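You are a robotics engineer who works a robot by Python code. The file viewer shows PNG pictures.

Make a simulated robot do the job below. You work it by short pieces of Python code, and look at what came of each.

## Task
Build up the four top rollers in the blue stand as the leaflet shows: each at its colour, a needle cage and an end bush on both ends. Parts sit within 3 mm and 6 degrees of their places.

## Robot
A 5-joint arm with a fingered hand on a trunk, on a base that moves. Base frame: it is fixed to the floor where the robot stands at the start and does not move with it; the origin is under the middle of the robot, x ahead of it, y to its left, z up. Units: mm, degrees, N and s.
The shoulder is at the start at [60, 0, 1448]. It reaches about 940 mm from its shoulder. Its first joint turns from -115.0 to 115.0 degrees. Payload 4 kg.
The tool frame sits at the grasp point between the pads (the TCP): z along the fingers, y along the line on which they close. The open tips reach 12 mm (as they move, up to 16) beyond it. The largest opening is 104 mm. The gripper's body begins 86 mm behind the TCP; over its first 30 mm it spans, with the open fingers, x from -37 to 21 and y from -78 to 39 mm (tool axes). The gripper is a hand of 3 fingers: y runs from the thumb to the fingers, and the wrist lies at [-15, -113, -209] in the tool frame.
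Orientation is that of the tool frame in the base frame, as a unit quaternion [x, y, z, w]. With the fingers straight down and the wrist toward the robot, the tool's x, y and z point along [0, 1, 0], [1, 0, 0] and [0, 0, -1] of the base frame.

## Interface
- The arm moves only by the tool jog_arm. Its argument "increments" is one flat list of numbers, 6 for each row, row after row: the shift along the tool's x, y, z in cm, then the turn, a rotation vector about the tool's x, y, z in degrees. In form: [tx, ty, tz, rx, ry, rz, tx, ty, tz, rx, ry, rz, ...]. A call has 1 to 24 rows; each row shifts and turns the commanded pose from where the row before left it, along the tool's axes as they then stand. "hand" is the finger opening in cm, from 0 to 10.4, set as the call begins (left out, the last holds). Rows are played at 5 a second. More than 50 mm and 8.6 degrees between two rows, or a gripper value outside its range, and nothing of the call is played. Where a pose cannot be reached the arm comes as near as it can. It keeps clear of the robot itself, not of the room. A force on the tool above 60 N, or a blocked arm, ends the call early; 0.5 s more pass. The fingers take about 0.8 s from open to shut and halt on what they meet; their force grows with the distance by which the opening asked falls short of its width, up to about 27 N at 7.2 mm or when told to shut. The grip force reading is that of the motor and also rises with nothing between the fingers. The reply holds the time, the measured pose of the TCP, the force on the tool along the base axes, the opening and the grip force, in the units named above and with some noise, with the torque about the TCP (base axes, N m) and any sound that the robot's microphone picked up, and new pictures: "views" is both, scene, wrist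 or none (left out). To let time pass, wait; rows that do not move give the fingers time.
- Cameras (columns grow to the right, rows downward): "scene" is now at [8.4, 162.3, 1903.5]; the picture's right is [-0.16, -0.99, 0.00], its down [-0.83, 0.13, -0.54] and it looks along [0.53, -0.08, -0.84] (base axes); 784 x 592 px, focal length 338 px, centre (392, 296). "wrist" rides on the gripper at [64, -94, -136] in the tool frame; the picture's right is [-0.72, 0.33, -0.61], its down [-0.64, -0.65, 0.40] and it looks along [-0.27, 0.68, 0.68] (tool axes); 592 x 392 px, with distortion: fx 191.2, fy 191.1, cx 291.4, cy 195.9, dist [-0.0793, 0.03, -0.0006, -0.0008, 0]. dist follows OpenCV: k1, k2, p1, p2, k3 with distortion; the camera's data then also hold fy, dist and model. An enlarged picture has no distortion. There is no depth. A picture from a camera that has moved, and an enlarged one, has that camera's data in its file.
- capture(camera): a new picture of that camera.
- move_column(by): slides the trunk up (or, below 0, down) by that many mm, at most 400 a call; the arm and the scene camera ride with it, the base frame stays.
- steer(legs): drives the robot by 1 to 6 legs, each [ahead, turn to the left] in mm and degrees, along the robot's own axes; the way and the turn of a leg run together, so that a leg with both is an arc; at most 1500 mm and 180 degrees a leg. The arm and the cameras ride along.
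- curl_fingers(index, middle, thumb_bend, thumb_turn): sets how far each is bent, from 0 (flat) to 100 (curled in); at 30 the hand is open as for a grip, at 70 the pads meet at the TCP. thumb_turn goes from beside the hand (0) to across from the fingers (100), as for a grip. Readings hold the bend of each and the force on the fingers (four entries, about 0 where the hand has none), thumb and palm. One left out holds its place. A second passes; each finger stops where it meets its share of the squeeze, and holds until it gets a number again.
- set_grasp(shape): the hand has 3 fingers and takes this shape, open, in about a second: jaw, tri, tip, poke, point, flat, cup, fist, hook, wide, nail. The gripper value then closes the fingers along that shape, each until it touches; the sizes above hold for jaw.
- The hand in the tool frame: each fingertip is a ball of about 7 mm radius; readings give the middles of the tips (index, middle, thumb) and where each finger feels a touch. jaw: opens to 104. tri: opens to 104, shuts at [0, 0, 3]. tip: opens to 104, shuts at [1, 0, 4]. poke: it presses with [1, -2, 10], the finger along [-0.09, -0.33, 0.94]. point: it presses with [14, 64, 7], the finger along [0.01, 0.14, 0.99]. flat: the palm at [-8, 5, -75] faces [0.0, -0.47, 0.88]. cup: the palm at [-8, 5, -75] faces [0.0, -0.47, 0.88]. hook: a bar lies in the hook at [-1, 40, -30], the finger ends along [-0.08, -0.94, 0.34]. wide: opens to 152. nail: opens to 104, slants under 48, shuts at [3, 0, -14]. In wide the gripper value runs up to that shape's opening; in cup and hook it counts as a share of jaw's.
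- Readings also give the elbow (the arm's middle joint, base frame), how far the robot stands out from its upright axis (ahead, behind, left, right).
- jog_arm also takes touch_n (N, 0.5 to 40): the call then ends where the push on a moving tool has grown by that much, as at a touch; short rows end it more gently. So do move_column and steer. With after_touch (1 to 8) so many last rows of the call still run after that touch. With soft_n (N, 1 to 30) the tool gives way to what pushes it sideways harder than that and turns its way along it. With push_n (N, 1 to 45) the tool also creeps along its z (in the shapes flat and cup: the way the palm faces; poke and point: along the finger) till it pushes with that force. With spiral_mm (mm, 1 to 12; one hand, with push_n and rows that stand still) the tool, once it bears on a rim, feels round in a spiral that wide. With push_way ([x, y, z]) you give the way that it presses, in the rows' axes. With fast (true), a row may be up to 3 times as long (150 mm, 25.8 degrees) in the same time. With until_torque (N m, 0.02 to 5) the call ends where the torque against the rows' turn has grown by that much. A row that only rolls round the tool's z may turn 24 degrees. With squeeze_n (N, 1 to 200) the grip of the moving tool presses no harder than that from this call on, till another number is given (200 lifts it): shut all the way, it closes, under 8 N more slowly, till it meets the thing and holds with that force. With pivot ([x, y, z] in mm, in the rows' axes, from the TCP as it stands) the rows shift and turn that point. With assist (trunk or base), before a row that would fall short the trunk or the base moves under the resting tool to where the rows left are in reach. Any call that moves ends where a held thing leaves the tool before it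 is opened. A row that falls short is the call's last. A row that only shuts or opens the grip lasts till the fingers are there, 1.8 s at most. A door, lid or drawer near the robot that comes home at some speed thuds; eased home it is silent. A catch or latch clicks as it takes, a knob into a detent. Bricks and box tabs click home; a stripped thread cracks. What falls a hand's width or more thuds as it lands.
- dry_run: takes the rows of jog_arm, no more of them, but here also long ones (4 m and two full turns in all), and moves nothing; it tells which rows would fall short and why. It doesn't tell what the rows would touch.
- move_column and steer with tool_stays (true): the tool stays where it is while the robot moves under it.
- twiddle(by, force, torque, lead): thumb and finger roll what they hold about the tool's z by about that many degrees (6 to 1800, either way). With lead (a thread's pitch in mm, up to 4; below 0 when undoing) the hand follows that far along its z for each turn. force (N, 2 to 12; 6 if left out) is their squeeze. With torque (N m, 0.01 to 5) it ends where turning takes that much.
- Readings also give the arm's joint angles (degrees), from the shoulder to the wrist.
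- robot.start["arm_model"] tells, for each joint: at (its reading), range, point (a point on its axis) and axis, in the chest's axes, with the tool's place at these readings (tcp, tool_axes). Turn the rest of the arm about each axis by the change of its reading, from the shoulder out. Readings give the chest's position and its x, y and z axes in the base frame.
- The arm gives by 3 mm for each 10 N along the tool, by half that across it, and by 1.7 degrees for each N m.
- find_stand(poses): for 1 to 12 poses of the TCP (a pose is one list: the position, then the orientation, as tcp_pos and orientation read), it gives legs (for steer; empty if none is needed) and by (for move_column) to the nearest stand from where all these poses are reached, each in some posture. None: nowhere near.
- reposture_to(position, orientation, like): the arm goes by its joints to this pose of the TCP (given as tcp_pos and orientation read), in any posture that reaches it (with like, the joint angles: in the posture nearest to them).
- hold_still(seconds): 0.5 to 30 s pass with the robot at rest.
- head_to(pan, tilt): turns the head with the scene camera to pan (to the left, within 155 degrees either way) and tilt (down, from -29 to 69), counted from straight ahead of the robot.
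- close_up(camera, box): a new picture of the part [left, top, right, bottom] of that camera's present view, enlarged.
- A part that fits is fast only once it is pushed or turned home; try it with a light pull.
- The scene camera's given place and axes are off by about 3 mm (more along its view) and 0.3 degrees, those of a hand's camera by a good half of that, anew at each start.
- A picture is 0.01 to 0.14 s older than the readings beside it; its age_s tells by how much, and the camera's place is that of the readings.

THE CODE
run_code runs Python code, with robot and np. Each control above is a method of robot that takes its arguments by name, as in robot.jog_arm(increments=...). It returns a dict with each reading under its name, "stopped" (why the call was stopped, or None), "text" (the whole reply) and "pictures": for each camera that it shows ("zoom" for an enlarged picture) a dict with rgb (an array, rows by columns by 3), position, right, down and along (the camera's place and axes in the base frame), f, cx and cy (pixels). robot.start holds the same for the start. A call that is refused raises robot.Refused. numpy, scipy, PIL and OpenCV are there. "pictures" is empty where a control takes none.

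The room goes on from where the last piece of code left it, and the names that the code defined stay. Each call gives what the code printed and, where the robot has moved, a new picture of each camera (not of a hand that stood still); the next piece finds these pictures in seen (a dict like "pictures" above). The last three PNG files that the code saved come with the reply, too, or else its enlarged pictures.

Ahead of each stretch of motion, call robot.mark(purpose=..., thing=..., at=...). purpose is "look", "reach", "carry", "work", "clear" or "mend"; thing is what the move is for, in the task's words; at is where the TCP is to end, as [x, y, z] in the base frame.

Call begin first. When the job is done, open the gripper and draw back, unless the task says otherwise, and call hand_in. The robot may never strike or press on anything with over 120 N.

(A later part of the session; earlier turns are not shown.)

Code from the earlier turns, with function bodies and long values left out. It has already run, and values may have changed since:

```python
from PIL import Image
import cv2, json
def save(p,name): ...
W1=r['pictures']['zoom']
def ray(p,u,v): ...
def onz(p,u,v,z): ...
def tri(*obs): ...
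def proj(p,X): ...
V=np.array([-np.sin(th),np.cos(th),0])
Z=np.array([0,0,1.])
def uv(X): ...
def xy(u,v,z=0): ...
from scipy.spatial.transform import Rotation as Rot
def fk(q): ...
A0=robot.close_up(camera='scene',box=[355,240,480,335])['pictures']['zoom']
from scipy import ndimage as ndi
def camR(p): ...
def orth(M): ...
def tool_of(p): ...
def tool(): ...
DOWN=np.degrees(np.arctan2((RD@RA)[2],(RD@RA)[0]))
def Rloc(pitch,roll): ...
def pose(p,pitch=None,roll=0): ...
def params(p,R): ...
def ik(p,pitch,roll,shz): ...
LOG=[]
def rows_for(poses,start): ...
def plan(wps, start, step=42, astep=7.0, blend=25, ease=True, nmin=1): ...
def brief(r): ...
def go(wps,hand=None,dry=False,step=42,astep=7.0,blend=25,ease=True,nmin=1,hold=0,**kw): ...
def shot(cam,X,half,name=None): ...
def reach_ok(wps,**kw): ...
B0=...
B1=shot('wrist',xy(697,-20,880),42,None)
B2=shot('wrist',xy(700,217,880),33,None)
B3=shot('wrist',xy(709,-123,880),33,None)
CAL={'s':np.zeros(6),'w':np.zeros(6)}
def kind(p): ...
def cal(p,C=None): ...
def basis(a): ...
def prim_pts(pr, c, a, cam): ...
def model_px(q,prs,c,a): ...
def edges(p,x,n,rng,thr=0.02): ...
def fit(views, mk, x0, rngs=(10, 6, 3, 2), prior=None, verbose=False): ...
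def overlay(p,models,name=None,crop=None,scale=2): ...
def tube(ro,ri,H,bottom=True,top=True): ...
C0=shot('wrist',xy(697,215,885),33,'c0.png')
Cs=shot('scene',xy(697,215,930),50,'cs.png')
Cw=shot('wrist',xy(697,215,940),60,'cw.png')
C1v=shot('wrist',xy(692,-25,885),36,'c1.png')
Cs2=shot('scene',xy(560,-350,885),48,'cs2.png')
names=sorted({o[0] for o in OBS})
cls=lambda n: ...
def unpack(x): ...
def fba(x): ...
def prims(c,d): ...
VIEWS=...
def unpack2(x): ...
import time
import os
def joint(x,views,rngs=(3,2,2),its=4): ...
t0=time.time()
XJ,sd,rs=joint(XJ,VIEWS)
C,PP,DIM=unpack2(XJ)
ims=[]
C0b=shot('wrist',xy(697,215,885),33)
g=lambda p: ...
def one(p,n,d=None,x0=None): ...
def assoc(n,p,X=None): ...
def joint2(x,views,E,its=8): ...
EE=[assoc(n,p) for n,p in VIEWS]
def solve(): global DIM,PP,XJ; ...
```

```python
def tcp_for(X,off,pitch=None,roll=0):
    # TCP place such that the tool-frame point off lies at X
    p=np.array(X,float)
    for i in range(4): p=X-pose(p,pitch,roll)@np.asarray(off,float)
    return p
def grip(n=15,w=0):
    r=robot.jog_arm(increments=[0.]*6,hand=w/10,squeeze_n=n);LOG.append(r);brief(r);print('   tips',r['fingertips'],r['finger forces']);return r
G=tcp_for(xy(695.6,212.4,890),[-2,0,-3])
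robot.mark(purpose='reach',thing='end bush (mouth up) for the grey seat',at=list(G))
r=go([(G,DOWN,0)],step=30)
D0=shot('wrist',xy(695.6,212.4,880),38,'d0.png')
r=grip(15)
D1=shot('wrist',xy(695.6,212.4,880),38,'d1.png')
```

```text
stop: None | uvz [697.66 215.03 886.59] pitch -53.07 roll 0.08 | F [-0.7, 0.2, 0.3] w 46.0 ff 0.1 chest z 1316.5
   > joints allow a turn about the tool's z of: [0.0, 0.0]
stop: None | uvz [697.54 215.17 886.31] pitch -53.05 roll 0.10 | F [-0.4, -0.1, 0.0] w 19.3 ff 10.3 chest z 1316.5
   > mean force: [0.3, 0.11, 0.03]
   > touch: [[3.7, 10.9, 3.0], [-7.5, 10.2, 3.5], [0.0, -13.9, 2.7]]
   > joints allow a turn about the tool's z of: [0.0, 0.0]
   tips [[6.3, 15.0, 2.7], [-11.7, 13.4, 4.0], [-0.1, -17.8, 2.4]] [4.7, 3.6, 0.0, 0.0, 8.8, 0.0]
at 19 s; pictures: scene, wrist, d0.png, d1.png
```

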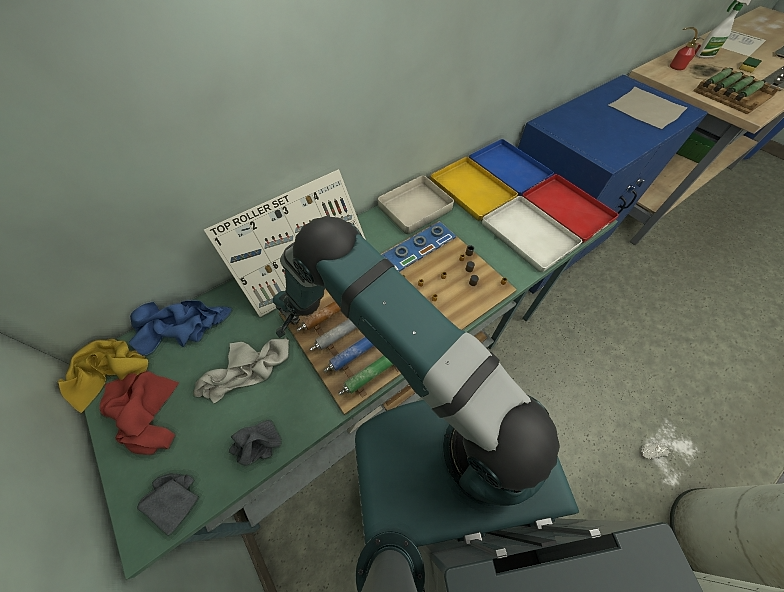

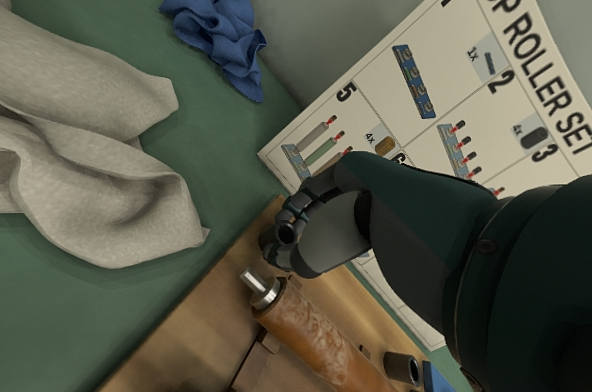

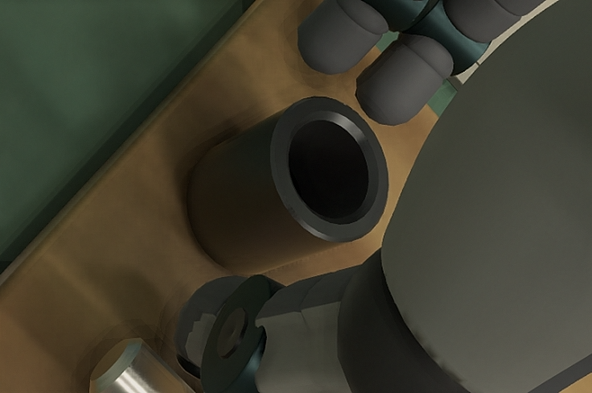

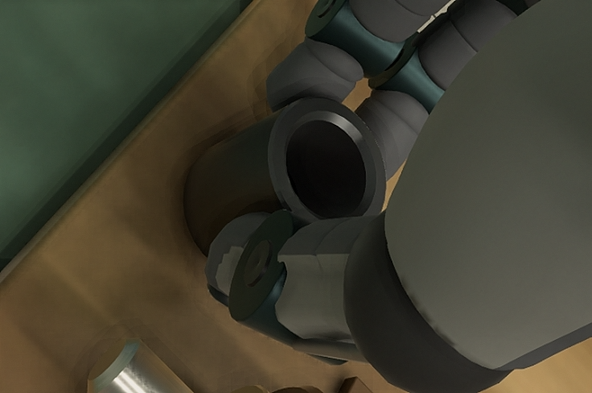

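```python
def circ3(P):
    P=np.array(P)[:,:2];A=np.c_[2*P,np.ones(len(P))];s=np.linalg.lstsq(A,(P**2).sum(1),rcond=None)[0];return s[:2],np.sqrt(s[2]+s[:2]@s[:2])
print('touch circle',circ3(r['touch']))
Xf=onz(cal(D0),120,350,888)
print('pred shift',proj(cal(D1),Xf)-proj(cal(D0),Xf),cv2.phaseCorrelate(g(D0)[300:393,60:170],g(D1)[300:393,60:170]))
Xf=onz(cal(D0),100,160,860)
print('pred shift',proj(cal(D1),Xf)-proj(cal(D0),Xf))
def lk(a,b,pts):
    a=cv2.cvtColor(a['rgb'],cv2.COLOR_RGB2GRAY);b=cv2.cvtColor(b['rgb'],cv2.COLOR_RGB2GRAY);p0=np.float32(pts)[:,None]
    return (cv2.calcOpticalFlowPyrLK(a,b,p0,None,winSize=(41,41))[0]-p0)[:,0]
print(lk(D0,D1,[[135,345],[95,378],[320,110],[200,160]]))
for nm,p in [('D0',D0),('C0',C0),('B2',B2)]:
    X,e=one(p,'O4',x0=xy(695.6,212.4,890));tp,tR=tool_of(p);print(nm,X,e,tR.T@(xy(*X)-tp))
```

```text
touch circle (array([-1.18, -1.05]), np.float64(12.904933842691126))
pred shift [-0.52 -0.35] ((-1.6297216832593193, -0.08404810689439302), 1.0602230628331502)
pred shift [-1.08 -0.29]
[[ 15.87 -13.17]
 [ -2.6   -0.  ]
 [ -6.29  -4.  ]
 [  0.92  -1.83]]
D0 [693.75 212.64 890.09] 0.27 [-1.71 -4.26 -3.49]
C0 [694.21 211.97 890.08] 0.22 [-3.81 -4.34 68.49]
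B2 [693.84 212.09 891.66] 0.2 [ -4.66  -4.13 197.11]
at 19 s; pictures: none, as the robot has not moved
```

```python
def calx(p,d,o):
    q=cal(p,{kind(p):d});R=np.array([q['right'],q['down'],q['along']]).T
    R=Rot.from_rotvec(np.radians(o[3:])).as_matrix()@R;q['position']=q['position']+o[:3];q['right'],q['down'],q['along']=R.T;return q
TOUCH=[('O4',D0,np.array([-1.18-0.3,-1.05+0.1]))]
def joint3(x,views,E,its=8,sp=0.3,sa=0.07):
    ni={n:i for i,n in enumerate(names)};N0=len(x);key=lambda p:tuple(np.round(p['position'],1))
    gs=sorted({key(p) for _,p in views});gi={k:i for i,k in enumerate(gs)};x=np.r_[x,np.zeros(6*len(gs))];N=len(x)
    pw=np.r_[1/np.r_[2.5,2.5,4,.25,.25,.25,1.5,1.5,1.5,.17,.17,.17]**2,np.zeros(N0-12),np.tile(1/np.r_[[sp]*3,[sa]*3]**2,len(gs))]
    for it in range(its):
        H=np.diag(pw+1e-4);g=pw*x;rs=[]
        def add(idx,f,w0,rob=True):
            y=x[idx];r0=f(y);J=np.array([(f(y+np.eye(len(y))[j]*1e-3)-r0)/1e-3 for j in range(len(y))]).T
            wt=w0/np.sqrt(1+(r0/2)**2);H[np.ix_(idx,idx)]+=J.T@(J*wt[:,None]);g[idx]+=J.T@(wt*r0);return np.sqrt(np.mean(r0**2)) if len(r0) else 0
        for (n,p),(e,nn,ok,sg) in zip(views,E):
            ci='bkr'.index(cls(n));k0=0 if kind(p)=='s' else 6;o=N0+6*gi[key(p)]
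            idx=list(range(k0,k0+6))+[15+2*ni[n],16+2*ni[n],12+ci]+[N0-9+3*ci+j for j in range(3)]+list(range(o,o+6))
            rs.append(add(idx,lambda y:((model_px(calx(p,y[:6],y[12:]),prims(cls(n),y[9:12]),y[6:9],Z)[0]-e)*nn).sum(1)[ok]/sg,0.03 if cls(n)=='k' else 0.12))
        tr=[]
        for n,p,c in TOUCH:
            tp,tR=tool_of(p);o=N0+6*gi[key(p)];ci='bkr'.index(cls(n))
            tr.append(add([15+2*ni[n],16+2*ni[n],12+ci]+list(range(o,o+6)),lambda y:((tR.T@(y[:3]-tp-y[3:6]-np.cross(np.radians(y[6:]),tp-p['position'])))[:2]-c)/0.4,1))
        add([12,13,N0-7,N0-4],lambda y:np.array([(y[0]-y[2]-y[1]+y[3])/0.3]),1)
        x-=np.linalg.solve(H,g)
    return x[:N0],np.sqrt(np.diag(np.linalg.inv(H))),rs,x[N0:].reshape(-1,6),tr
VIEWS.append(('O4',D0));EE.append(assoc('O4',D0,xy(693.75,212.64,890.09)))
def solve(**kw):
    global XJ,PP,DIM
    XJ,sd,rs,off,tr=joint3(XJ,VIEWS,EE,**kw);C,PP,DIM=unpack2(XJ);CAL.update(C);print(C,XJ[12:15],DIM)
    print('sd',sd[:17]);print([(i,v[0],kind(v[1]),round(float(r_),2)) for i,(v,r_) in enumerate(zip(VIEWS,rs)) if r_>0.9 and v[0][0]!='k'],np.round(tr,2));print(off)
solve()
for n in names: print(n,uv(PP[n]))
```

```text
{'s': array([ 2.38, -1.48, -4.16,  0.05,  0.19,  0.19]), 'w': array([ 0.25,  0.49,  2.17,  0.05,  0.02, -0.11])} [892.04 881.49 886.34] {'b': array([12.82, 10.  , 29.61]), 'k': array([ 8.31,  6.  , 18.91]), 'r': array([21.21, 14.83, 13.22])}
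sd [1.42 1.73 2.02 0.1  0.08 0.08 0.8  0.6  0.9  0.08 0.09 0.07 1.04 1.1  1.1  0.6  0.65]
[(6, 'O3', 'w', 1.95), (20, 'ring2', 'w', 0.92), (32, 'C1', 's', 1.61), (82, 'O4', 'w', 1.35)] [0.28]
[[-0.02 -0.03 -0.04 -0.01  0.01 -0.01]
 [ 0.01 -0.02 -0.04  0.01  0.   -0.01]
 [ 0.02  0.02  0.11 -0.   -0.01 -0.  ]
 [-0.03  0.11 -0.15 -0.01  0.05  0.07]
 [ 0.01  0.4  -0.03  0.09 -0.01  0.09]
 [-0.31  0.1   0.19 -0.05 -0.01 -0.04]
 [ 0.32 -0.57 -0.04 -0.07 -0.05 -0.07]]
C1 [461.55 -68.79 892.04]
C2 [ 473.29 -325.03  892.04]
C3 [ 521.37 -353.96  892.04]
C4 [684.49 -58.22 892.04]
O1 [531.13 -86.63 892.04]
O2 [ 572.48 -401.42  892.04]
O3 [696.43  -2.83 892.04]
O4 [696.7  212.48 892.04]
k1 [ 619.37 -146.99  881.49]
k2 [ 585.67 -127.77  881.49]
k3 [ 571.16 -183.88  881.49]
k4 [ 514.88 -127.79  881.49]
k5 [ 500.45 -181.96  881.49]
k6 [ 548.84 -262.66  881.49]
k7 [ 568.01 -361.98  881.49]
k8 [ 415.29 -405.64  881.49]
ring1 [ 705.26 -127.68  886.34]
ring2 [ 705.23 -207.57  886.34]
ring3 [ 705.16 -287.51  886.34]
ring4 [ 705.11 -367.48  886.34]
at 19 s; pictures: none, as the robot has not moved
```

```python
p,R=tool();off=np.array([-1.2,-1.05,24.0])
Hh=tcp_for(PP['ring1']+Z*28,off)
wps=[(p+Z*65,DOWN,0),(Hh+Z*14+V*25,DOWN,0),(Hh,DOWN,0)]
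if reach_ok(wps):
    robot.mark(purpose='carry',thing='end bush into the grey seat',at=list(tcp_for(PP['ring1']-Z*12,off)))
    r=go(wps);print(r['touch'],circ3(r['touch']))
    E0=shot('wrist',PP['ring1']+Z*15,36,'e0.png');E1=shot('wrist',PP['ring2'],36,'e1.png');E2=shot('wrist',(PP['k1']+PP['k3']+PP['k2'])/3,55,'e2.png')
```

```text
stop: None | uvz [ 705.84 -127.    940.6 ] pitch -52.73 roll -0.05 | F [-0.2, 0.2, -1.8] w 17.7 ff 14.8 chest z 1316.5
   > touch: [[3.5, 9.8, 3.0], [-8.4, 10.4, 3.9], [0.1, -13.2, 3.3]]
   > joints allow a turn about the tool's z of: [0.0, 0.0]
[[3.5, 9.8, 3.0], [-8.4, 10.4, 3.9], [0.1, -13.2, 3.3]] (array([-3.01, -0.99]), np.float64(12.600514699427515))
at 22 s; pictures: scene, wrist, e0.png, e1.png, e2.png
```

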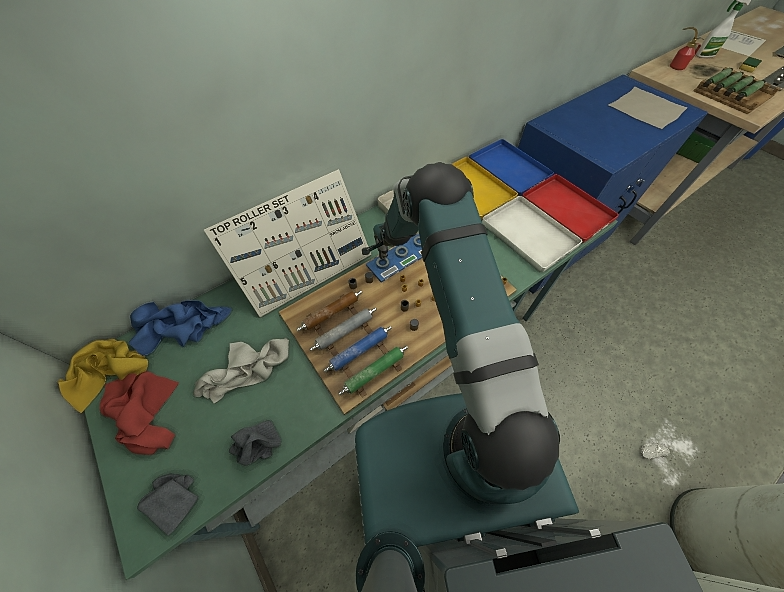

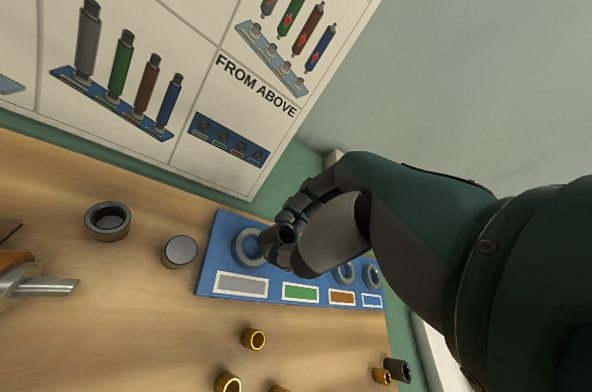

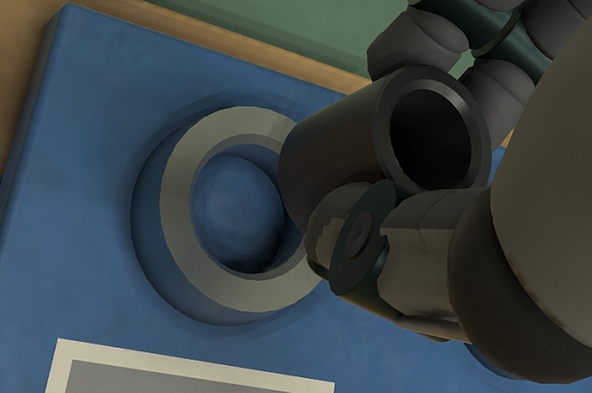

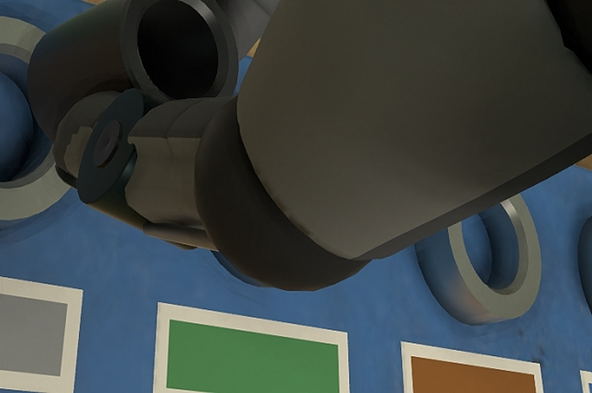

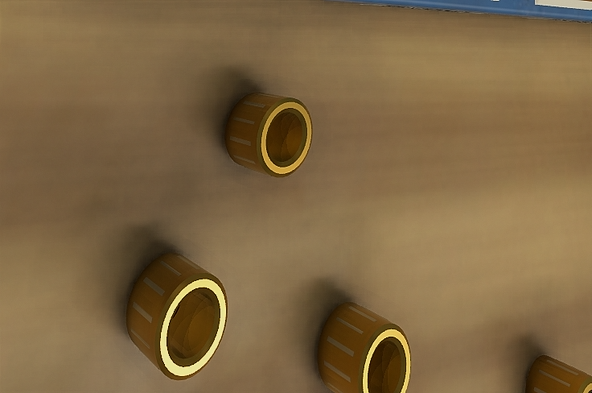

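```python
def axis(tx,ty,R=np.eye(3)): return R@Rot.from_rotvec(np.radians([tx,ty,0])).as_matrix()@Z
ringvis=[('c',0,DIM['r'][0]-0.3,-110,80,36),('c',0,DIM['r'][1],-110,70,30),('c',-13.2,DIM['r'][0],-70,60,14)]
x,e,_=fit([E0],lambda x:(ringvis,x,Z),PP['ring1'],rngs=(8,4,2,2));print('ring',uv(x),e,uv(x-PP['ring1']));Xr=x
tp,tR=tool_of(E0)
def bushvis(ri): return [('c',-0.4,12.82,-170,-95,12),('c',0,12.3,-95,20,18),('c',-0.4,12.82,110,190,12),('c',0,ri,-200,40,30),('l',-3,-27,12.82,-1,14),('c',-28.9,12.82,-85,0,16)]
X0=tp+tR@np.array([-2,-1,-5.7])
x,e,_=fit([E0],lambda x:(bushvis(x[5]),x[:3],axis(x[3],x[4])),np.r_[X0,0,0,10],rngs=(8,4,2,2),prior=lambda y:np.r_[y[3:5]/3,(y[5]-10)]);xb=x
a=axis(x[3],x[4]);print('bush top in tool',tR.T@(x[:3]-tp),'tilt',x[3:],e,'bottom',uv(x[:3]-29.6*a),tR.T@(x[:3]-29.6*a-tp))
overlay(E0,[(ringvis,Xr,Z),(bushvis(x[5]),x[:3],a)],'o.png');
```

```text
ring [ 706.14 -126.43  887.55] 0.22979469578470094 [0.87 1.25 1.21]
bush top in tool [-0.88 -2.05 -6.84] tilt [ 0.2  -0.45  8.75] 0.29246223059133825 bottom [ 703.83 -127.09  917.83] [-0.82 -1.94 22.76]
at 22 s; pictures: o.png
```

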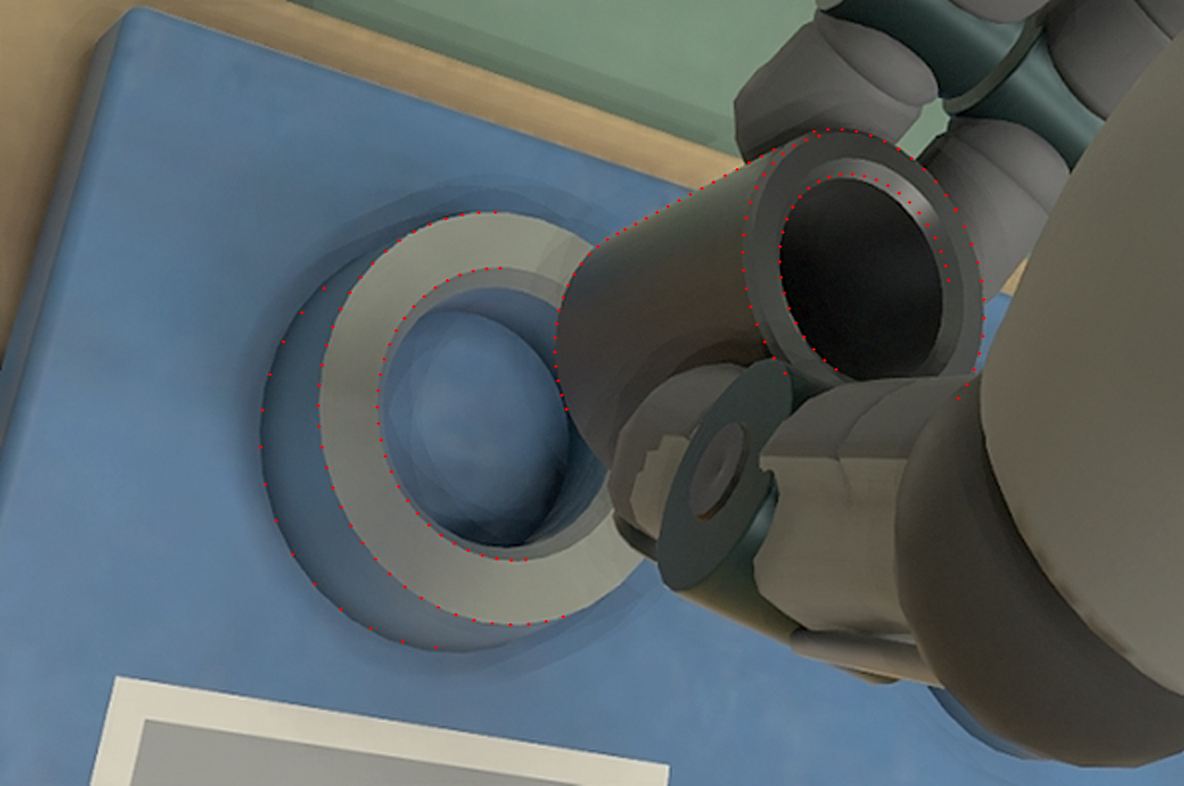

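```python
p,R=tool();pi0,ro0,_=params(p,R)
d=xy(2.0,0.8,0)
r=go([(p+d-Z*18,pi0,ro0),(p+d-Z*46,pi0,ro0)],step=6,blend=4,ease=False,touch_n=5)
print(r.get('touch'),r['finger forces'])
F0=shot('wrist',PP['ring1']+Z*5,40,'f0.png')
```

```text
stop: stopped in row 8: the force on the tool changed by as much as was asked; the commanded pose now lies on the row's line, as far along as the tool got | uvz [ 709.14 -127.4   898.13] pitch -52.86 roll -0.02 | F [-1.5, -0.2, 1.1] w 18.3 ff 15.1 chest z 1316.5
   > touch: [[3.7, 10.4, 3.2], [-9.2, 10.0, 3.3], [-1.1, -13.0, 2.5]]
   > joints allow a turn about the tool's z of: [0.0, 0.0]
   > stopped in row 8: the force on the tool changed by as much as was asked; the commanded pose now lies on the row's line, as far along as the tool got
[[3.7, 10.4, 3.2], [-9.2, 10.0, 3.3], [-1.1, -13.0, 2.5]] [8.6, 6.5, 0.0, 0.0, 14.3, 0.0]
at 25 s; pictures: scene, wrist, f0.png
```

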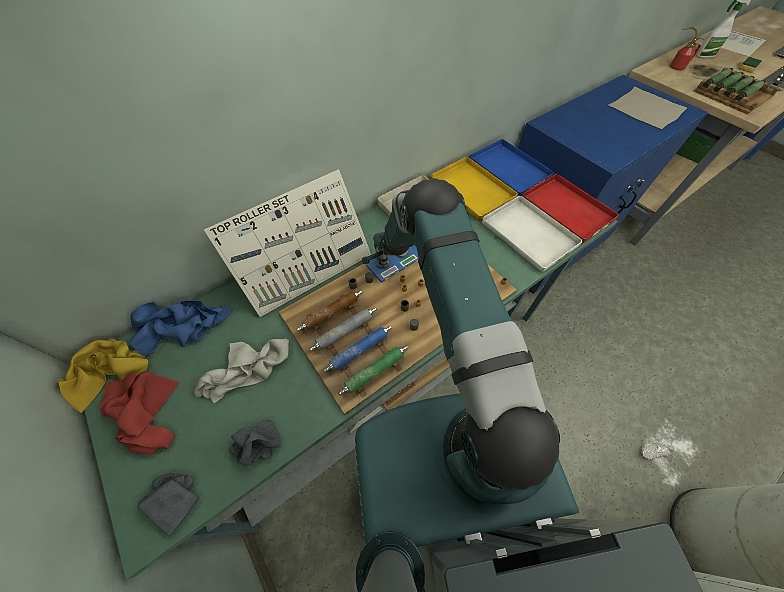

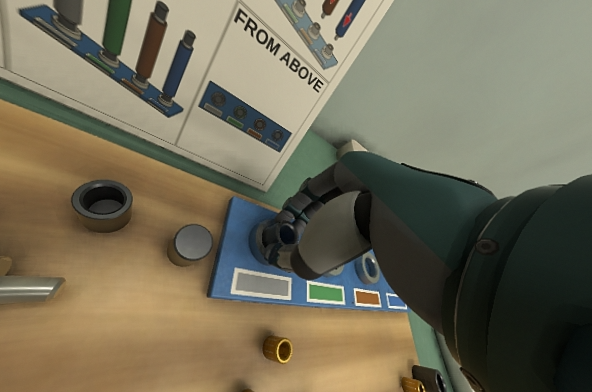

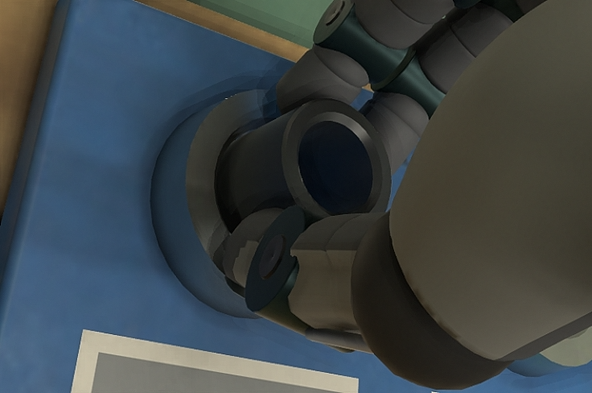

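```python
def go(wps,hand=None,step=42,astep=7.0,blend=25,ease=True,nmin=1,hold=0,pre=0,check=True,**kw):
    st=tool();ps=plan(wps,st,step,astep,blend,ease,nmin);ps=[st]*pre+ps+[ps[-1]]*hold
    inc=rows_for(ps,st);assert len(ps)<=24,len(ps)
    if check:
        t=robot.dry_run(increments=inc)['text'].split('\n')[0]
        assert 'every row' in t,t
    if hand is not None: kw['hand']=hand/10
    r=robot.jog_arm(increments=inc,**kw);LOG.append(r);brief(r);return r
def brief(r):
    p,R=tool();pi,ro,e=params(p,R)
    print('stop:',(r['stopped'] or '')[:70],'| uvz',uv(p),'pitch %.2f roll %.2f'%(pi,ro),'| F',r['force'],'w',r['gripper_width'],'ff',r['finger_force'])
    for l in r['text'].split('\n'):
        if l.split(':')[0] not in ('clock','tcp_pos','orientation','force','moment','gripper_width','finger_force','shape','bend','finger forces','fingertips','joint angles','elbow','trunk travel left (down, up)','robot x, y, heading','stands out','chest position','chest axes','head pan, tilt',"joints allow a turn about the tool's z of") and not l.startswith('stopped in row'): print('   >',l)
def find(n,X=None,name='o.png',half=33):
    X=PP[n] if X is None else X;c=cls(n);p=shot('wrist',X-Z*8,half);prs=prims(c,DIM[c])
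    x,e,_=fit([p],lambda x:(prs,x,Z),X,rngs=(12,6,3,2),prior=lambda y:np.r_[(y[:2]-X[:2])/3,(y[2]-X[2])/0.15])
    print(n,uv(x),'diff',uv(x-X),'res %.2f'%e);overlay(p,[(prs,x,Z)],name,scale=1);return x,p
F1=shot('wrist',PP['O3'],40)
p,R=tool()
robot.mark(purpose='reach',thing='end bush (mouth up) for the green seat',at=list(tcp_for(PP['O3'],[-2,0,-4])))
Hh=tcp_for(PP['O3'],[-2,0,58])
r=go([(p+Z*55,DOWN,0),(Hh,DOWN,0)],hand=46,pre=2)
X,G0=find('O3')
```

```text
stop:  | uvz [694.8    0.66 949.6 ] pitch -53.28 roll 0.02 | F [-0.5, 0.8, 0.7] w 45.7 ff 0.0
O3 [697.15  -2.36 892.04] diff [ 0.72  0.47 -0.  ] res 0.28
at 28 s; pictures: scene, wrist, o.png
```

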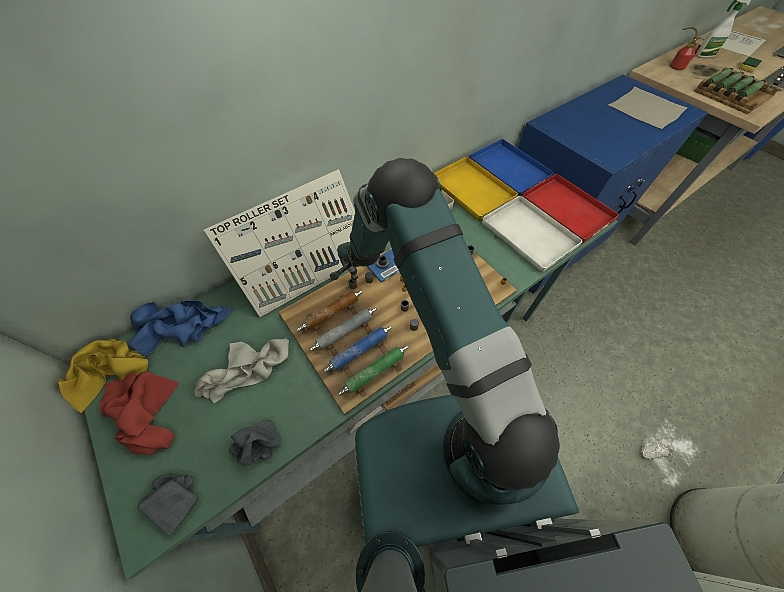

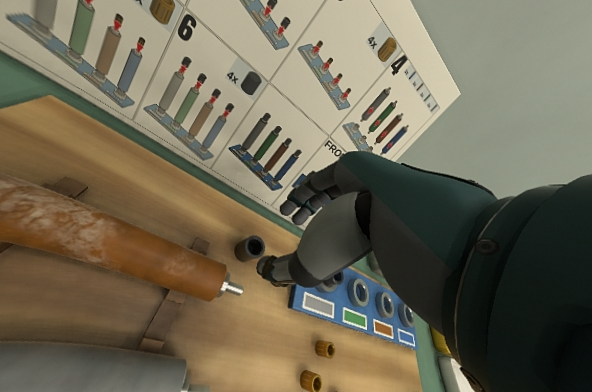

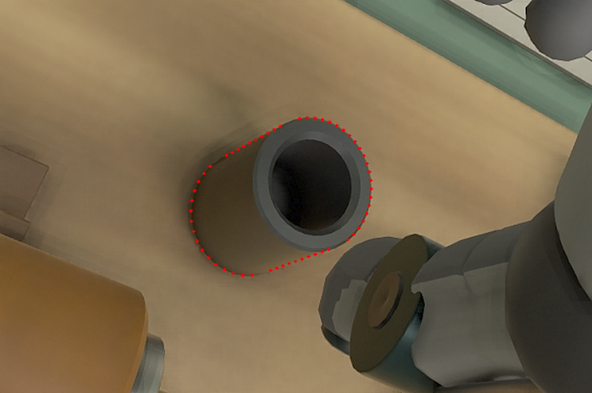

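```python
import re,ast
def dry_tips(inc):
    t=robot.dry_run(increments=[float(x) for x in inc])['text'];return np.array(ast.literal_eval(t[t.index('[['):t.index(']]')+2]))
d=robot.dry_run(increments=[0.]*6);print(d)
t0_=dry_tips([0]*6)
Rc=np.array([(dry_tips(list(100*np.eye(3)[i])+[0,0,0])-dry_tips(list(-100*np.eye(3)[i])+[0,0,0])).mean(0)/2000 for i in range(3)]).T
p,R=tool();print(np.degrees(Rot.from_matrix(R.T@orth(Rc)).as_rotvec()))
Rw=pose(Hh);print(np.degrees(Rot.from_matrix(Rw.T@orth(Rc)).as_rotvec()))
pc=(t0_-np.array(r['fingertips'])@Rc.T);print(uv(pc),uv(p),uv(Hh),uv(r['tcp_pos']))
```

```text
{'stopped': None, 'text': 'every row is in reach\nfingertips at the last pose, as now bent (base frame): [[595.0, 416.0, 945.0], [602.0, 401.0, 945.0], [542.0, 386.0, 947.0]]', 'every row is in reach': '', 'fingertips at the last pose, as now bent (base frame)': [[595.0, 416.0, 945.0], [602.0, 401.0, 945.0], [542.0, 386.0, 947.0]], 'pictures': {}}
[-0.25  0.    0.04]
[ 0.03 -0.02 -0.03]
[[695.55  -1.14 948.62]
 [695.7   -0.5  949.21]
 [696.19  -0.75 949.38]] [694.8    0.66 949.6 ] [696.8   -0.87 950.04] [695.21   0.67 949.8 ]
at 28 s; pictures: scene, wrist
```

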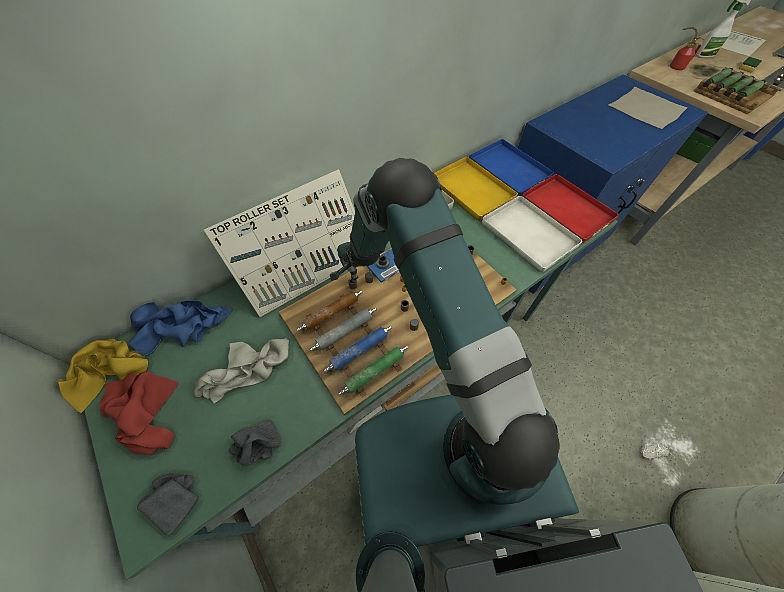

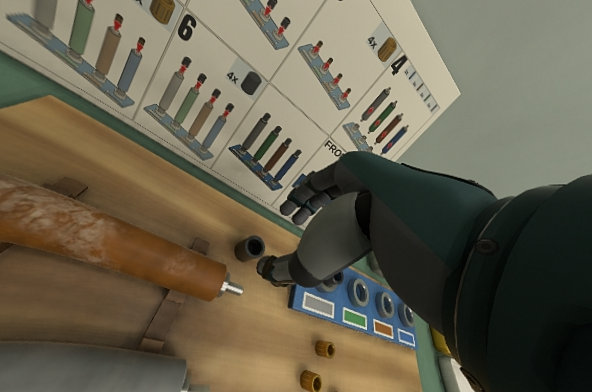

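```python
def cmd():
    D=np.array([[100,0,0],[-100,0,0],[0,100,0],[0,-100,0],[0,0,100],[0,0,-100.]])
    T_=np.array([dry_tips(list(d)+[0,0,0]) for d in D]);Rc=orth(np.array([(T_[2*i]-T_[2*i+1]).mean(0)/2000 for i in range(3)]).T)
    return T_.mean((0,1))-Rc@np.array(LOG[-1]['fingertips']).mean(0),Rc
def go(wps,hand=None,step=42,astep=7.0,blend=25,ease=True,nmin=1,hold=0,pre=0,check=True,st=None,**kw):
    st=st or cmd();ps=plan(wps,st,step,astep,blend,ease,nmin);ps=[st]*pre+ps+[ps[-1]]*hold
    inc=rows_for(ps,st);assert len(ps)<=24,len(ps)
    if check:
        t=robot.dry_run(increments=inc)['text'].split('\n')[0]
        assert 'every row' in t,t
    if hand is not None: kw['hand']=hand/10
    r=robot.jog_arm(increments=inc,**kw);LOG.append(r);brief(r);print('   vs aim',uv(tool()[0]-ps[-1][0]));return r
def bushvis(): return [('c',-0.4,12.82,-170,-95,12),('c',0,12.3,-95,20,18),('c',-0.4,12.82,110,190,12),('l',-3,-27,12.82,-1,14),('c',-28.9,12.82,-85,0,16)]
def held_bush(p,ztop):
    tp,tR=tool_of(p);X0=tp+tR@np.array([-1.5,-1,ztop])
    x,e,_=fit([p],lambda x:(bushvis(),x[:3],axis(x[3],x[4])),np.r_[X0,0,0],rngs=(12,6,3,2),prior=lambda y:np.r_[y[3:5]/2,(y[2]-X0[2])/0.4])
    a=axis(x[3],x[4]);print('bush top in tool',tR.T@(x[:3]-tp),'tilt',x[3:],'res %.2f'%e);return x[:3],a
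def seat_view(n,ztop):
    E0=shot('wrist',PP[n]+Z*15,36);X=PP[n]
    x,e,_=fit([E0],lambda x:(ringvis,x,Z),X,rngs=(12,6,3,2),prior=lambda y:np.r_[(y[2]-X[2])/0.5]);print(n,uv(x),'res %.2f'%e,uv(x-X))
    c,a=held_bush(E0,ztop);overlay(E0,[(ringvis,x,Z),(bushvis(),c,a)],'o.png',scale=1)
    d=x-(c-29.6*a);print('to go',uv(d));return d
G=tcp_for(X,[-1.5,-0.8,-4.5])
r=go([(G,DOWN,0)],step=30);r=grip(15);zt=tool()[0][2]-PP['O3'][2]
def carry_bush(n,via=()):
    p,R=cmd();Hh=tcp_for(PP[n]+Z*26,[-1.5,-1,29.6+zt])
    robot.mark(purpose='carry',thing='end bush into its seat',at=list(Hh-Z*38))
    back=(p-Hh)*[1,1,0];back/=np.linalg.norm(back)
    r=go([(p+Z*70,DOWN,0)]+[(v,DOWN,0) for v in via]+[(Hh+Z*14+back*20,DOWN,0),(Hh,DOWN,0)],st=(p,R))
    return seat_view(n,zt)
d=carry_bush('ring2')
```

```text
stop:  | uvz [698.19  -1.18 888.57] pitch -53.34 roll -0.12 | F [-0.2, 0.7, 0.4] w 45.7 ff 0.1
   vs aim [-0.02 -0.14  1.03]
stop:  | uvz [697.77  -1.03 888.74] pitch -53.36 roll -0.12 | F [-0.9, -0.5, 0.3] w 17.4 ff 8.9
   > mean force: [0.16, -0.13, 0.26]
   > touch: [[2.9, 9.4, 4.3], [-8.8, 7.5, 4.7], [-0.9, -16.1, 2.8]]
   tips [[6.3, 14.4, 6.0], [-10.2, 13.8, 4.4], [0.1, -21.8, 2.9]] [2.7, 0.8, 0.0, 0.0, 3.5, 0.1]
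stop:  | uvz [ 705.29 -204.68  938.85] pitch -52.97 roll 0.11 | F [0.0, 0.5, -0.6] w 16.6 ff 14.9
   > touch: [[3.3, 9.2, 3.5], [-10.4, 10.6, 2.8], [-2.6, -14.3, 2.8]]
   vs aim [-1.52  2.03  0.22]
ring2 [ 705.07 -207.02  887.63] res 0.30 [-0.15  0.55  1.29]
bush top in tool [-9.26  7.45 10.78] tilt [ 6.18 -3.34] res 0.54
to go [ -5.73   7.7  -11.05]
at 34 s; pictures: scene, wrist, o.png
```

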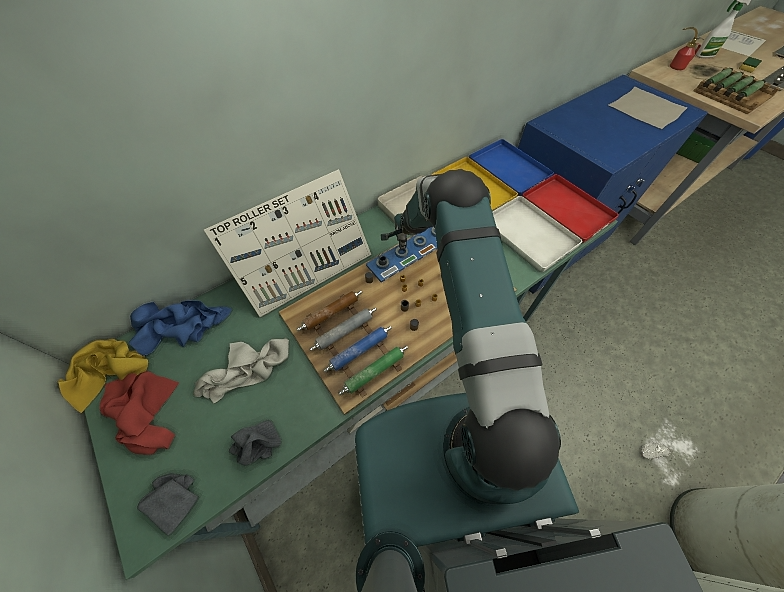

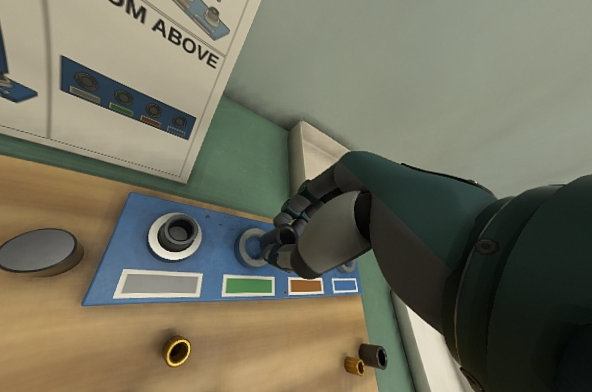

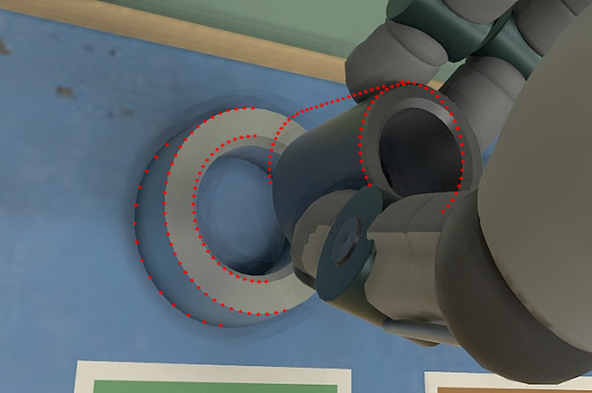

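```python
def grad(p):
    if 'gx' not in p:
        L=ndi.gaussian_filter(np.log(p['rgb'].astype(float)+20),(1.3,1.3,0));p['gx']=np.gradient(L,axis=1);p['gy']=np.gradient(L,axis=0)
    return p['gx'],p['gy']
def score(p,px,n):
    gx,gy=grad(p);h,w_=gx.shape[:2];i=np.clip(px[...,1].astype(int),0,h-1);j=np.clip(px[...,0].astype(int),0,w_-1)
    a=np.linalg.norm(gx[i,j]*n[...,:1]+gy[i,j]*n[...,1:],axis=-1);b=np.linalg.norm(-gx[i,j]*n[...,1:]+gy[i,j]*n[...,:1],axis=-1)
    return np.clip(a-b,0,0.08).mean(-1)
def fit2(views,mk,x0,sig,search=None,rngs=(4,3,2,2),nrand=4000):
    # Gaussian prior x0+-sig; search: half widths of a coarse random search
    x0=np.array(x0,float);sig=np.array(sig,float);x=x0.copy();qs=[cal(p) for p in views];M=(lambda y,p:mk(y,p)) if mk.__code__.co_argcount==2 else (lambda y,p:mk(y))
    if search is not None:
        rg=np.random.default_rng(0);search=np.array(search,float)
        for shrink in (1,0.25):
            dx=rg.uniform(-1,1,(nrand,len(x)))*search*shrink;dx[0]=0;sc=0
            for p,q in zip(views,qs):
                px,n=model_px(q,*M(x,p));J=np.array([(model_px(q,*M(x+np.eye(len(x))[j]*0.01,p))[0]-px)/0.01 for j in range(len(x))])
                sc=sc+score(p,px+np.einsum('kj,jnd->knd',dx,J),n)
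            x=x+dx[np.argmax(sc)]
    for rng in rngs:
        E=[]
        for p,q in zip(views,qs):
            px,n=model_px(q,*M(x,p));e,ok=edges(p,px,n,rng);E.append((e,n,ok))
        f=lambda y:np.concatenate([((model_px(q,*M(y,p))[0]-e)*n).sum(1)[ok] for p,q,(e,n,ok) in zip(views,qs,E)])
        for it in range(4):
            r0=f(x);J=np.array([(f(x+np.eye(len(x))[j]*1e-3)-r0)/1e-3 for j in range(len(x))]).T
            wt=0.5/(1+(r0/max(0.6,rng/3))**2);H=J.T@(J*wt[:,None])+np.diag(1/sig**2)
            x=x-np.linalg.solve(H,J.T@(wt*r0)+(x-x0)/sig**2)
    r0=f(x);ntot=sum(len(e[2]) for e in E)
    return x,float((np.abs(r0)<1).sum()/ntot),np.sqrt(np.diag(np.linalg.inv(H)))
def held_bush(p,ztop):
    tp,tR=tool_of(p);X0=tp+tR@np.array([-2,-1,ztop])
    x,e,sd=fit2([p],lambda x:(bushvis(),x[:3],axis(x[3],x[4])),np.r_[X0,0,0],[3,3,1,4,4],search=[4,4,1,5,5],nrand=20000)
    a=axis(x[3],x[4]);print('bush top in tool',tR.T@(x[:3]-tp),'tilt uv',uv(a)[:2]*57.3,'inl %.2f'%e,sd);return x[:3],a
def seat_view(n,ztop):
    E0=shot('wrist',PP[n]+Z*15,36);X=PP[n]
    x,e,sd=fit2([E0],lambda x:(ringvis,x,Z),X,[3,3,1],search=[4,4,0]);print(n,uv(x),'inl %.2f'%e,uv(x-X))
    c,a=held_bush(E0,ztop);overlay(E0,[(ringvis,x,Z),(bushvis(),c,a)],'o.png',scale=2)
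    d=x-(c-29.6*a);print('to go',uv(d));return d
print(zt);d=seat_view('ring2',zt)
```

```text
-3.301244265668174
ring2 [ 705.17 -207.19  887.21] inl 0.89 [-0.05  0.38  0.87]
bush top in tool [-3.86 -2.52 -4.28] tilt uv [0.21 2.  ] inl 0.81 [0.34 0.16 0.43 0.25 0.41]
to go [  4.04   0.77 -26.33]
at 34 s; pictures: o.png
```

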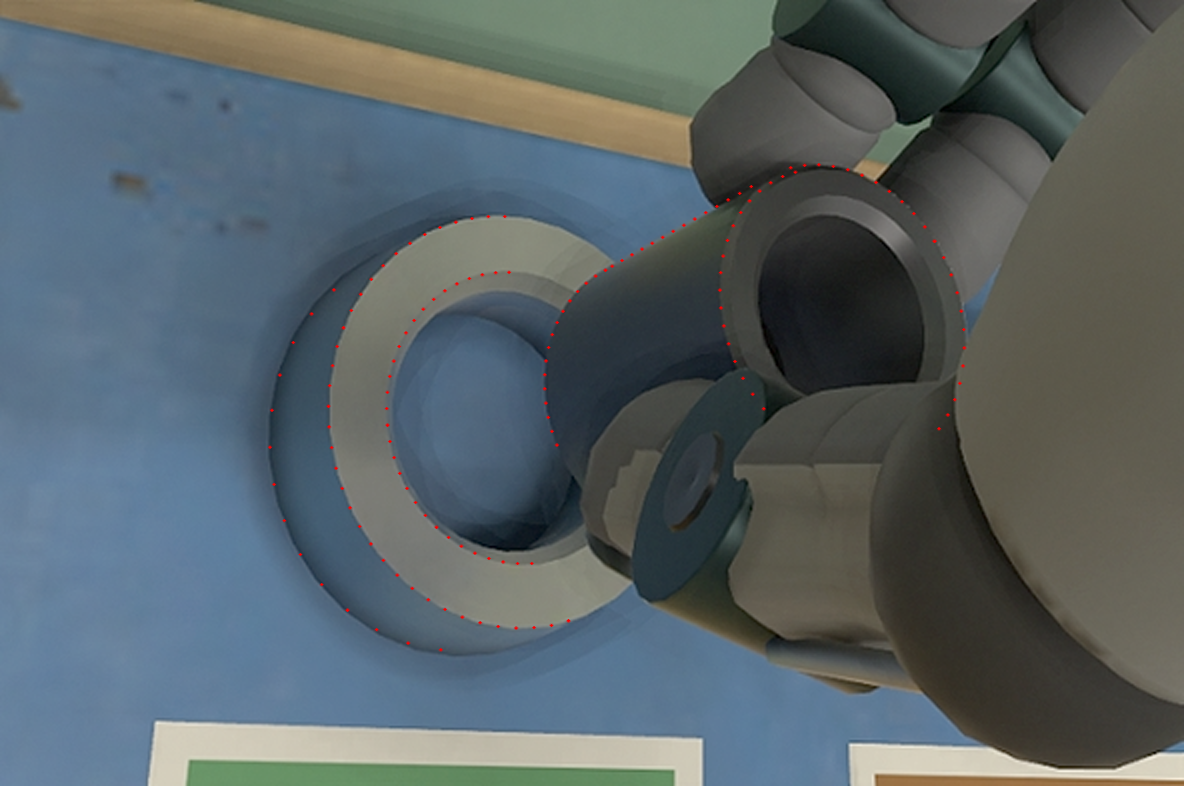

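```python
def lower(d,depth,over=4,touch=5,dpitch=0):
    p,R=tool();st=cmd();pi0,ro0,_=params(*st);T=p+d
    r=go([(T+Z*9,pi0+dpitch,ro0),(T-Z*(depth+over),pi0+dpitch,ro0)],step=5,blend=4,ease=False,touch_n=touch,st=st)
    sunk=T[2]-tool()[0][2];print('sunk %.1f of %.1f'%(sunk,depth));return sunk
sunk=lower(d,12.5)
F0=shot('wrist',PP['ring2']+Z*5,40,'f0.png')
```

```text
stop: stopped in row 9: the force on the tool changed by as much as was aske | uvz [ 708.86 -203.45  907.6 ] pitch -52.85 roll 0.29 | F [1.2, -0.3, -0.3] w 16.7 ff 14.8
   > touch: [[3.4, 9.1, 3.6], [-10.1, 10.4, 3.4], [-2.0, -13.7, 3.4]]
   vs aim [-0.46  0.46 11.58]
sunk 4.9 of 12.5
at 36 s; pictures: scene, wrist, f0.png
```

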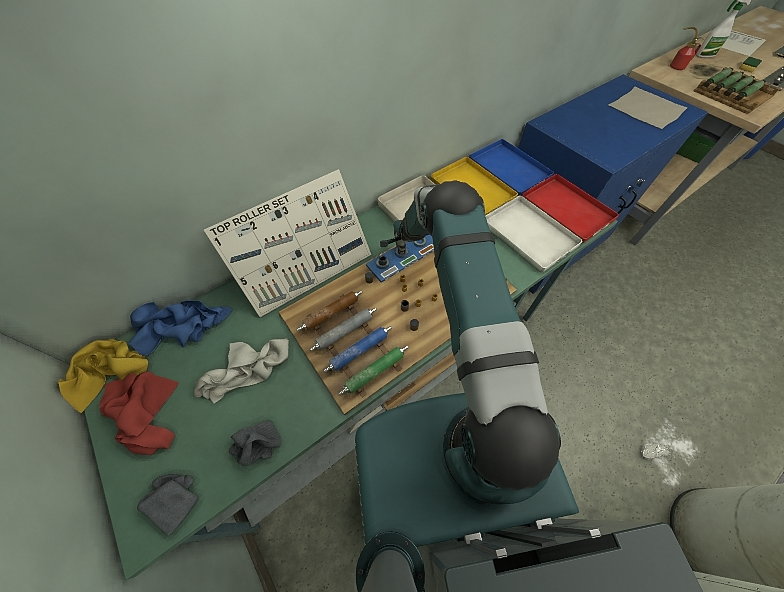

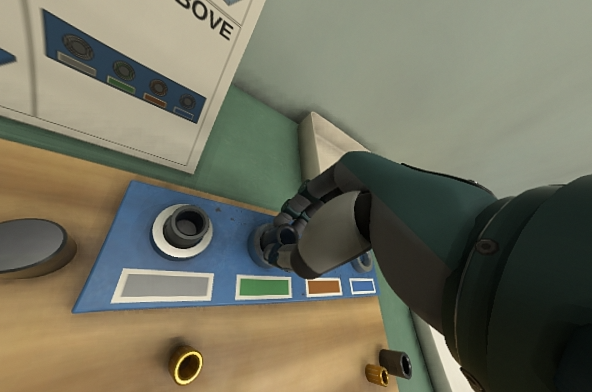

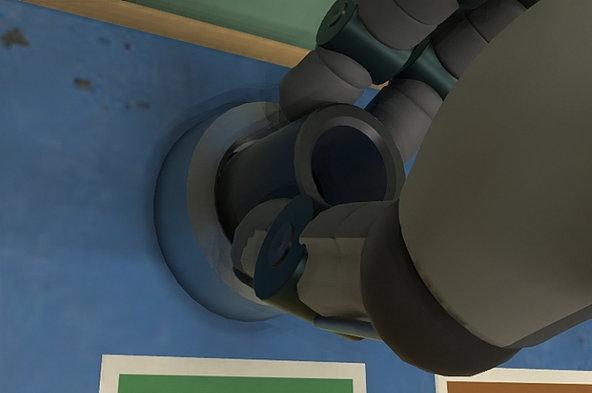

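```python
def press(n=6,rows=5,**kw):
    z0=tool()[0][2];r=robot.jog_arm(increments=[0.]*6*rows,push_n=n,**kw);LOG.append(r);brief(r);print('   sank %.1f'%(z0-tool()[0][2]));return r
r=press(6,5)
F0=shot('wrist',PP['ring2']+Z*5,40,'f0.png')
```

```text
stop:  | uvz [ 709.67 -204.47  900.83] pitch -52.79 roll 0.13 | F [2.1, 0.3, 0.1] w 16.7 ff 14.7
   > mean force: [2.86, 0.47, 0.07]
   > touch: [[2.8, 9.8, 3.9], [-9.6, 10.4, 3.8], [-1.4, -13.4, 3.2]]
   sank 6.8
at 37 s; pictures: scene, wrist, f0.png
```

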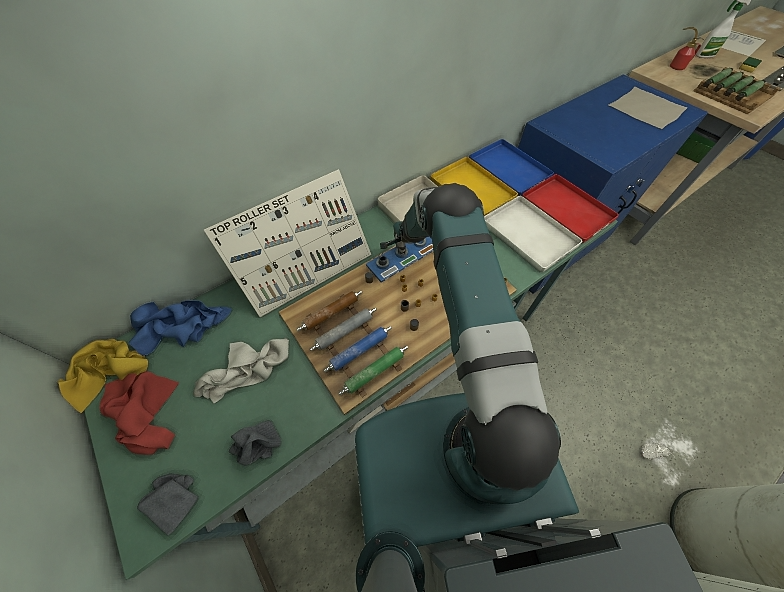

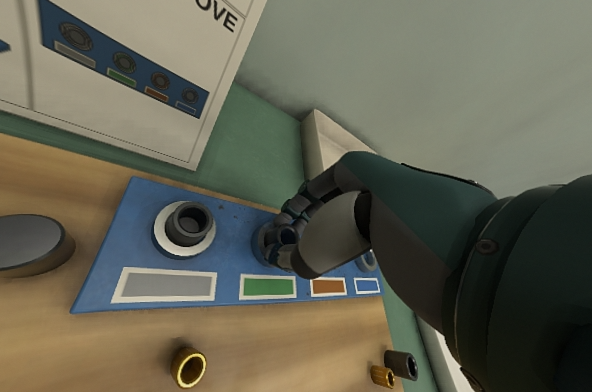

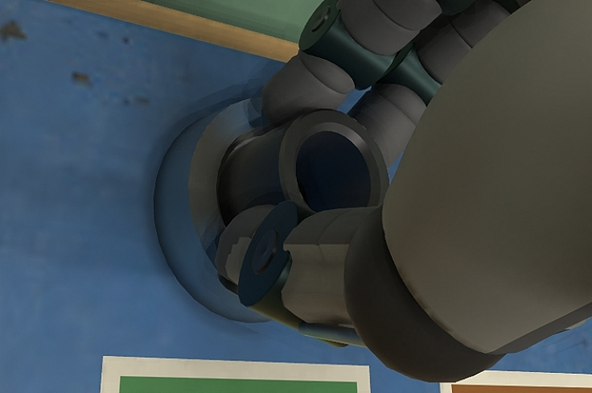

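```python
def grip(n=15,w=0,rows=3):
    r=robot.jog_arm(increments=[0.]*6*rows,hand=w/10,squeeze_n=n);LOG.append(r);brief(r);print('   tips',r['fingertips'],r['finger forces']);return r
def fetch(n,off,hand,rise=50,above=50,pitch=None,roll=0,via=(),thing='',pre=2):
    pitch=DOWN if pitch is None else pitch
    p,R=cmd();pi0,ro0,_=params(p,R);G=tcp_for(PP[n],off,pitch,roll)
    robot.mark(purpose='reach',thing=thing,at=list(G))
    return go([(p+Z*rise,pi0,ro0)]+list(via)+[(G+Z*above,pitch,roll),(G,pitch,roll)],hand=hand,pre=pre,st=(p,R),blend=22,step=38)
r=fetch('O1',[-2.3,-1,-4.5],44,above=60,thing='end bush (mouth up) for the brown seat')
X,G0=find('O1',name='g0.png',half=38)
tp,tR=tool();print('in tool',tR.T@(X-tp))
```

```text
stop:  | uvz [531.3  -87.09 886.86] pitch -53.23 roll -0.26 | F [0.1, 0.3, -0.7] w 44.6 ff 0.0
   vs aim [-1.7  -2.13 -0.69]
O1 [530.57 -86.48 892.05] diff [-0.56  0.15  0.01] res 0.38
in tool [ 0.24 -0.94 -5.19]
at 41 s; pictures: scene, wrist, g0.png
```

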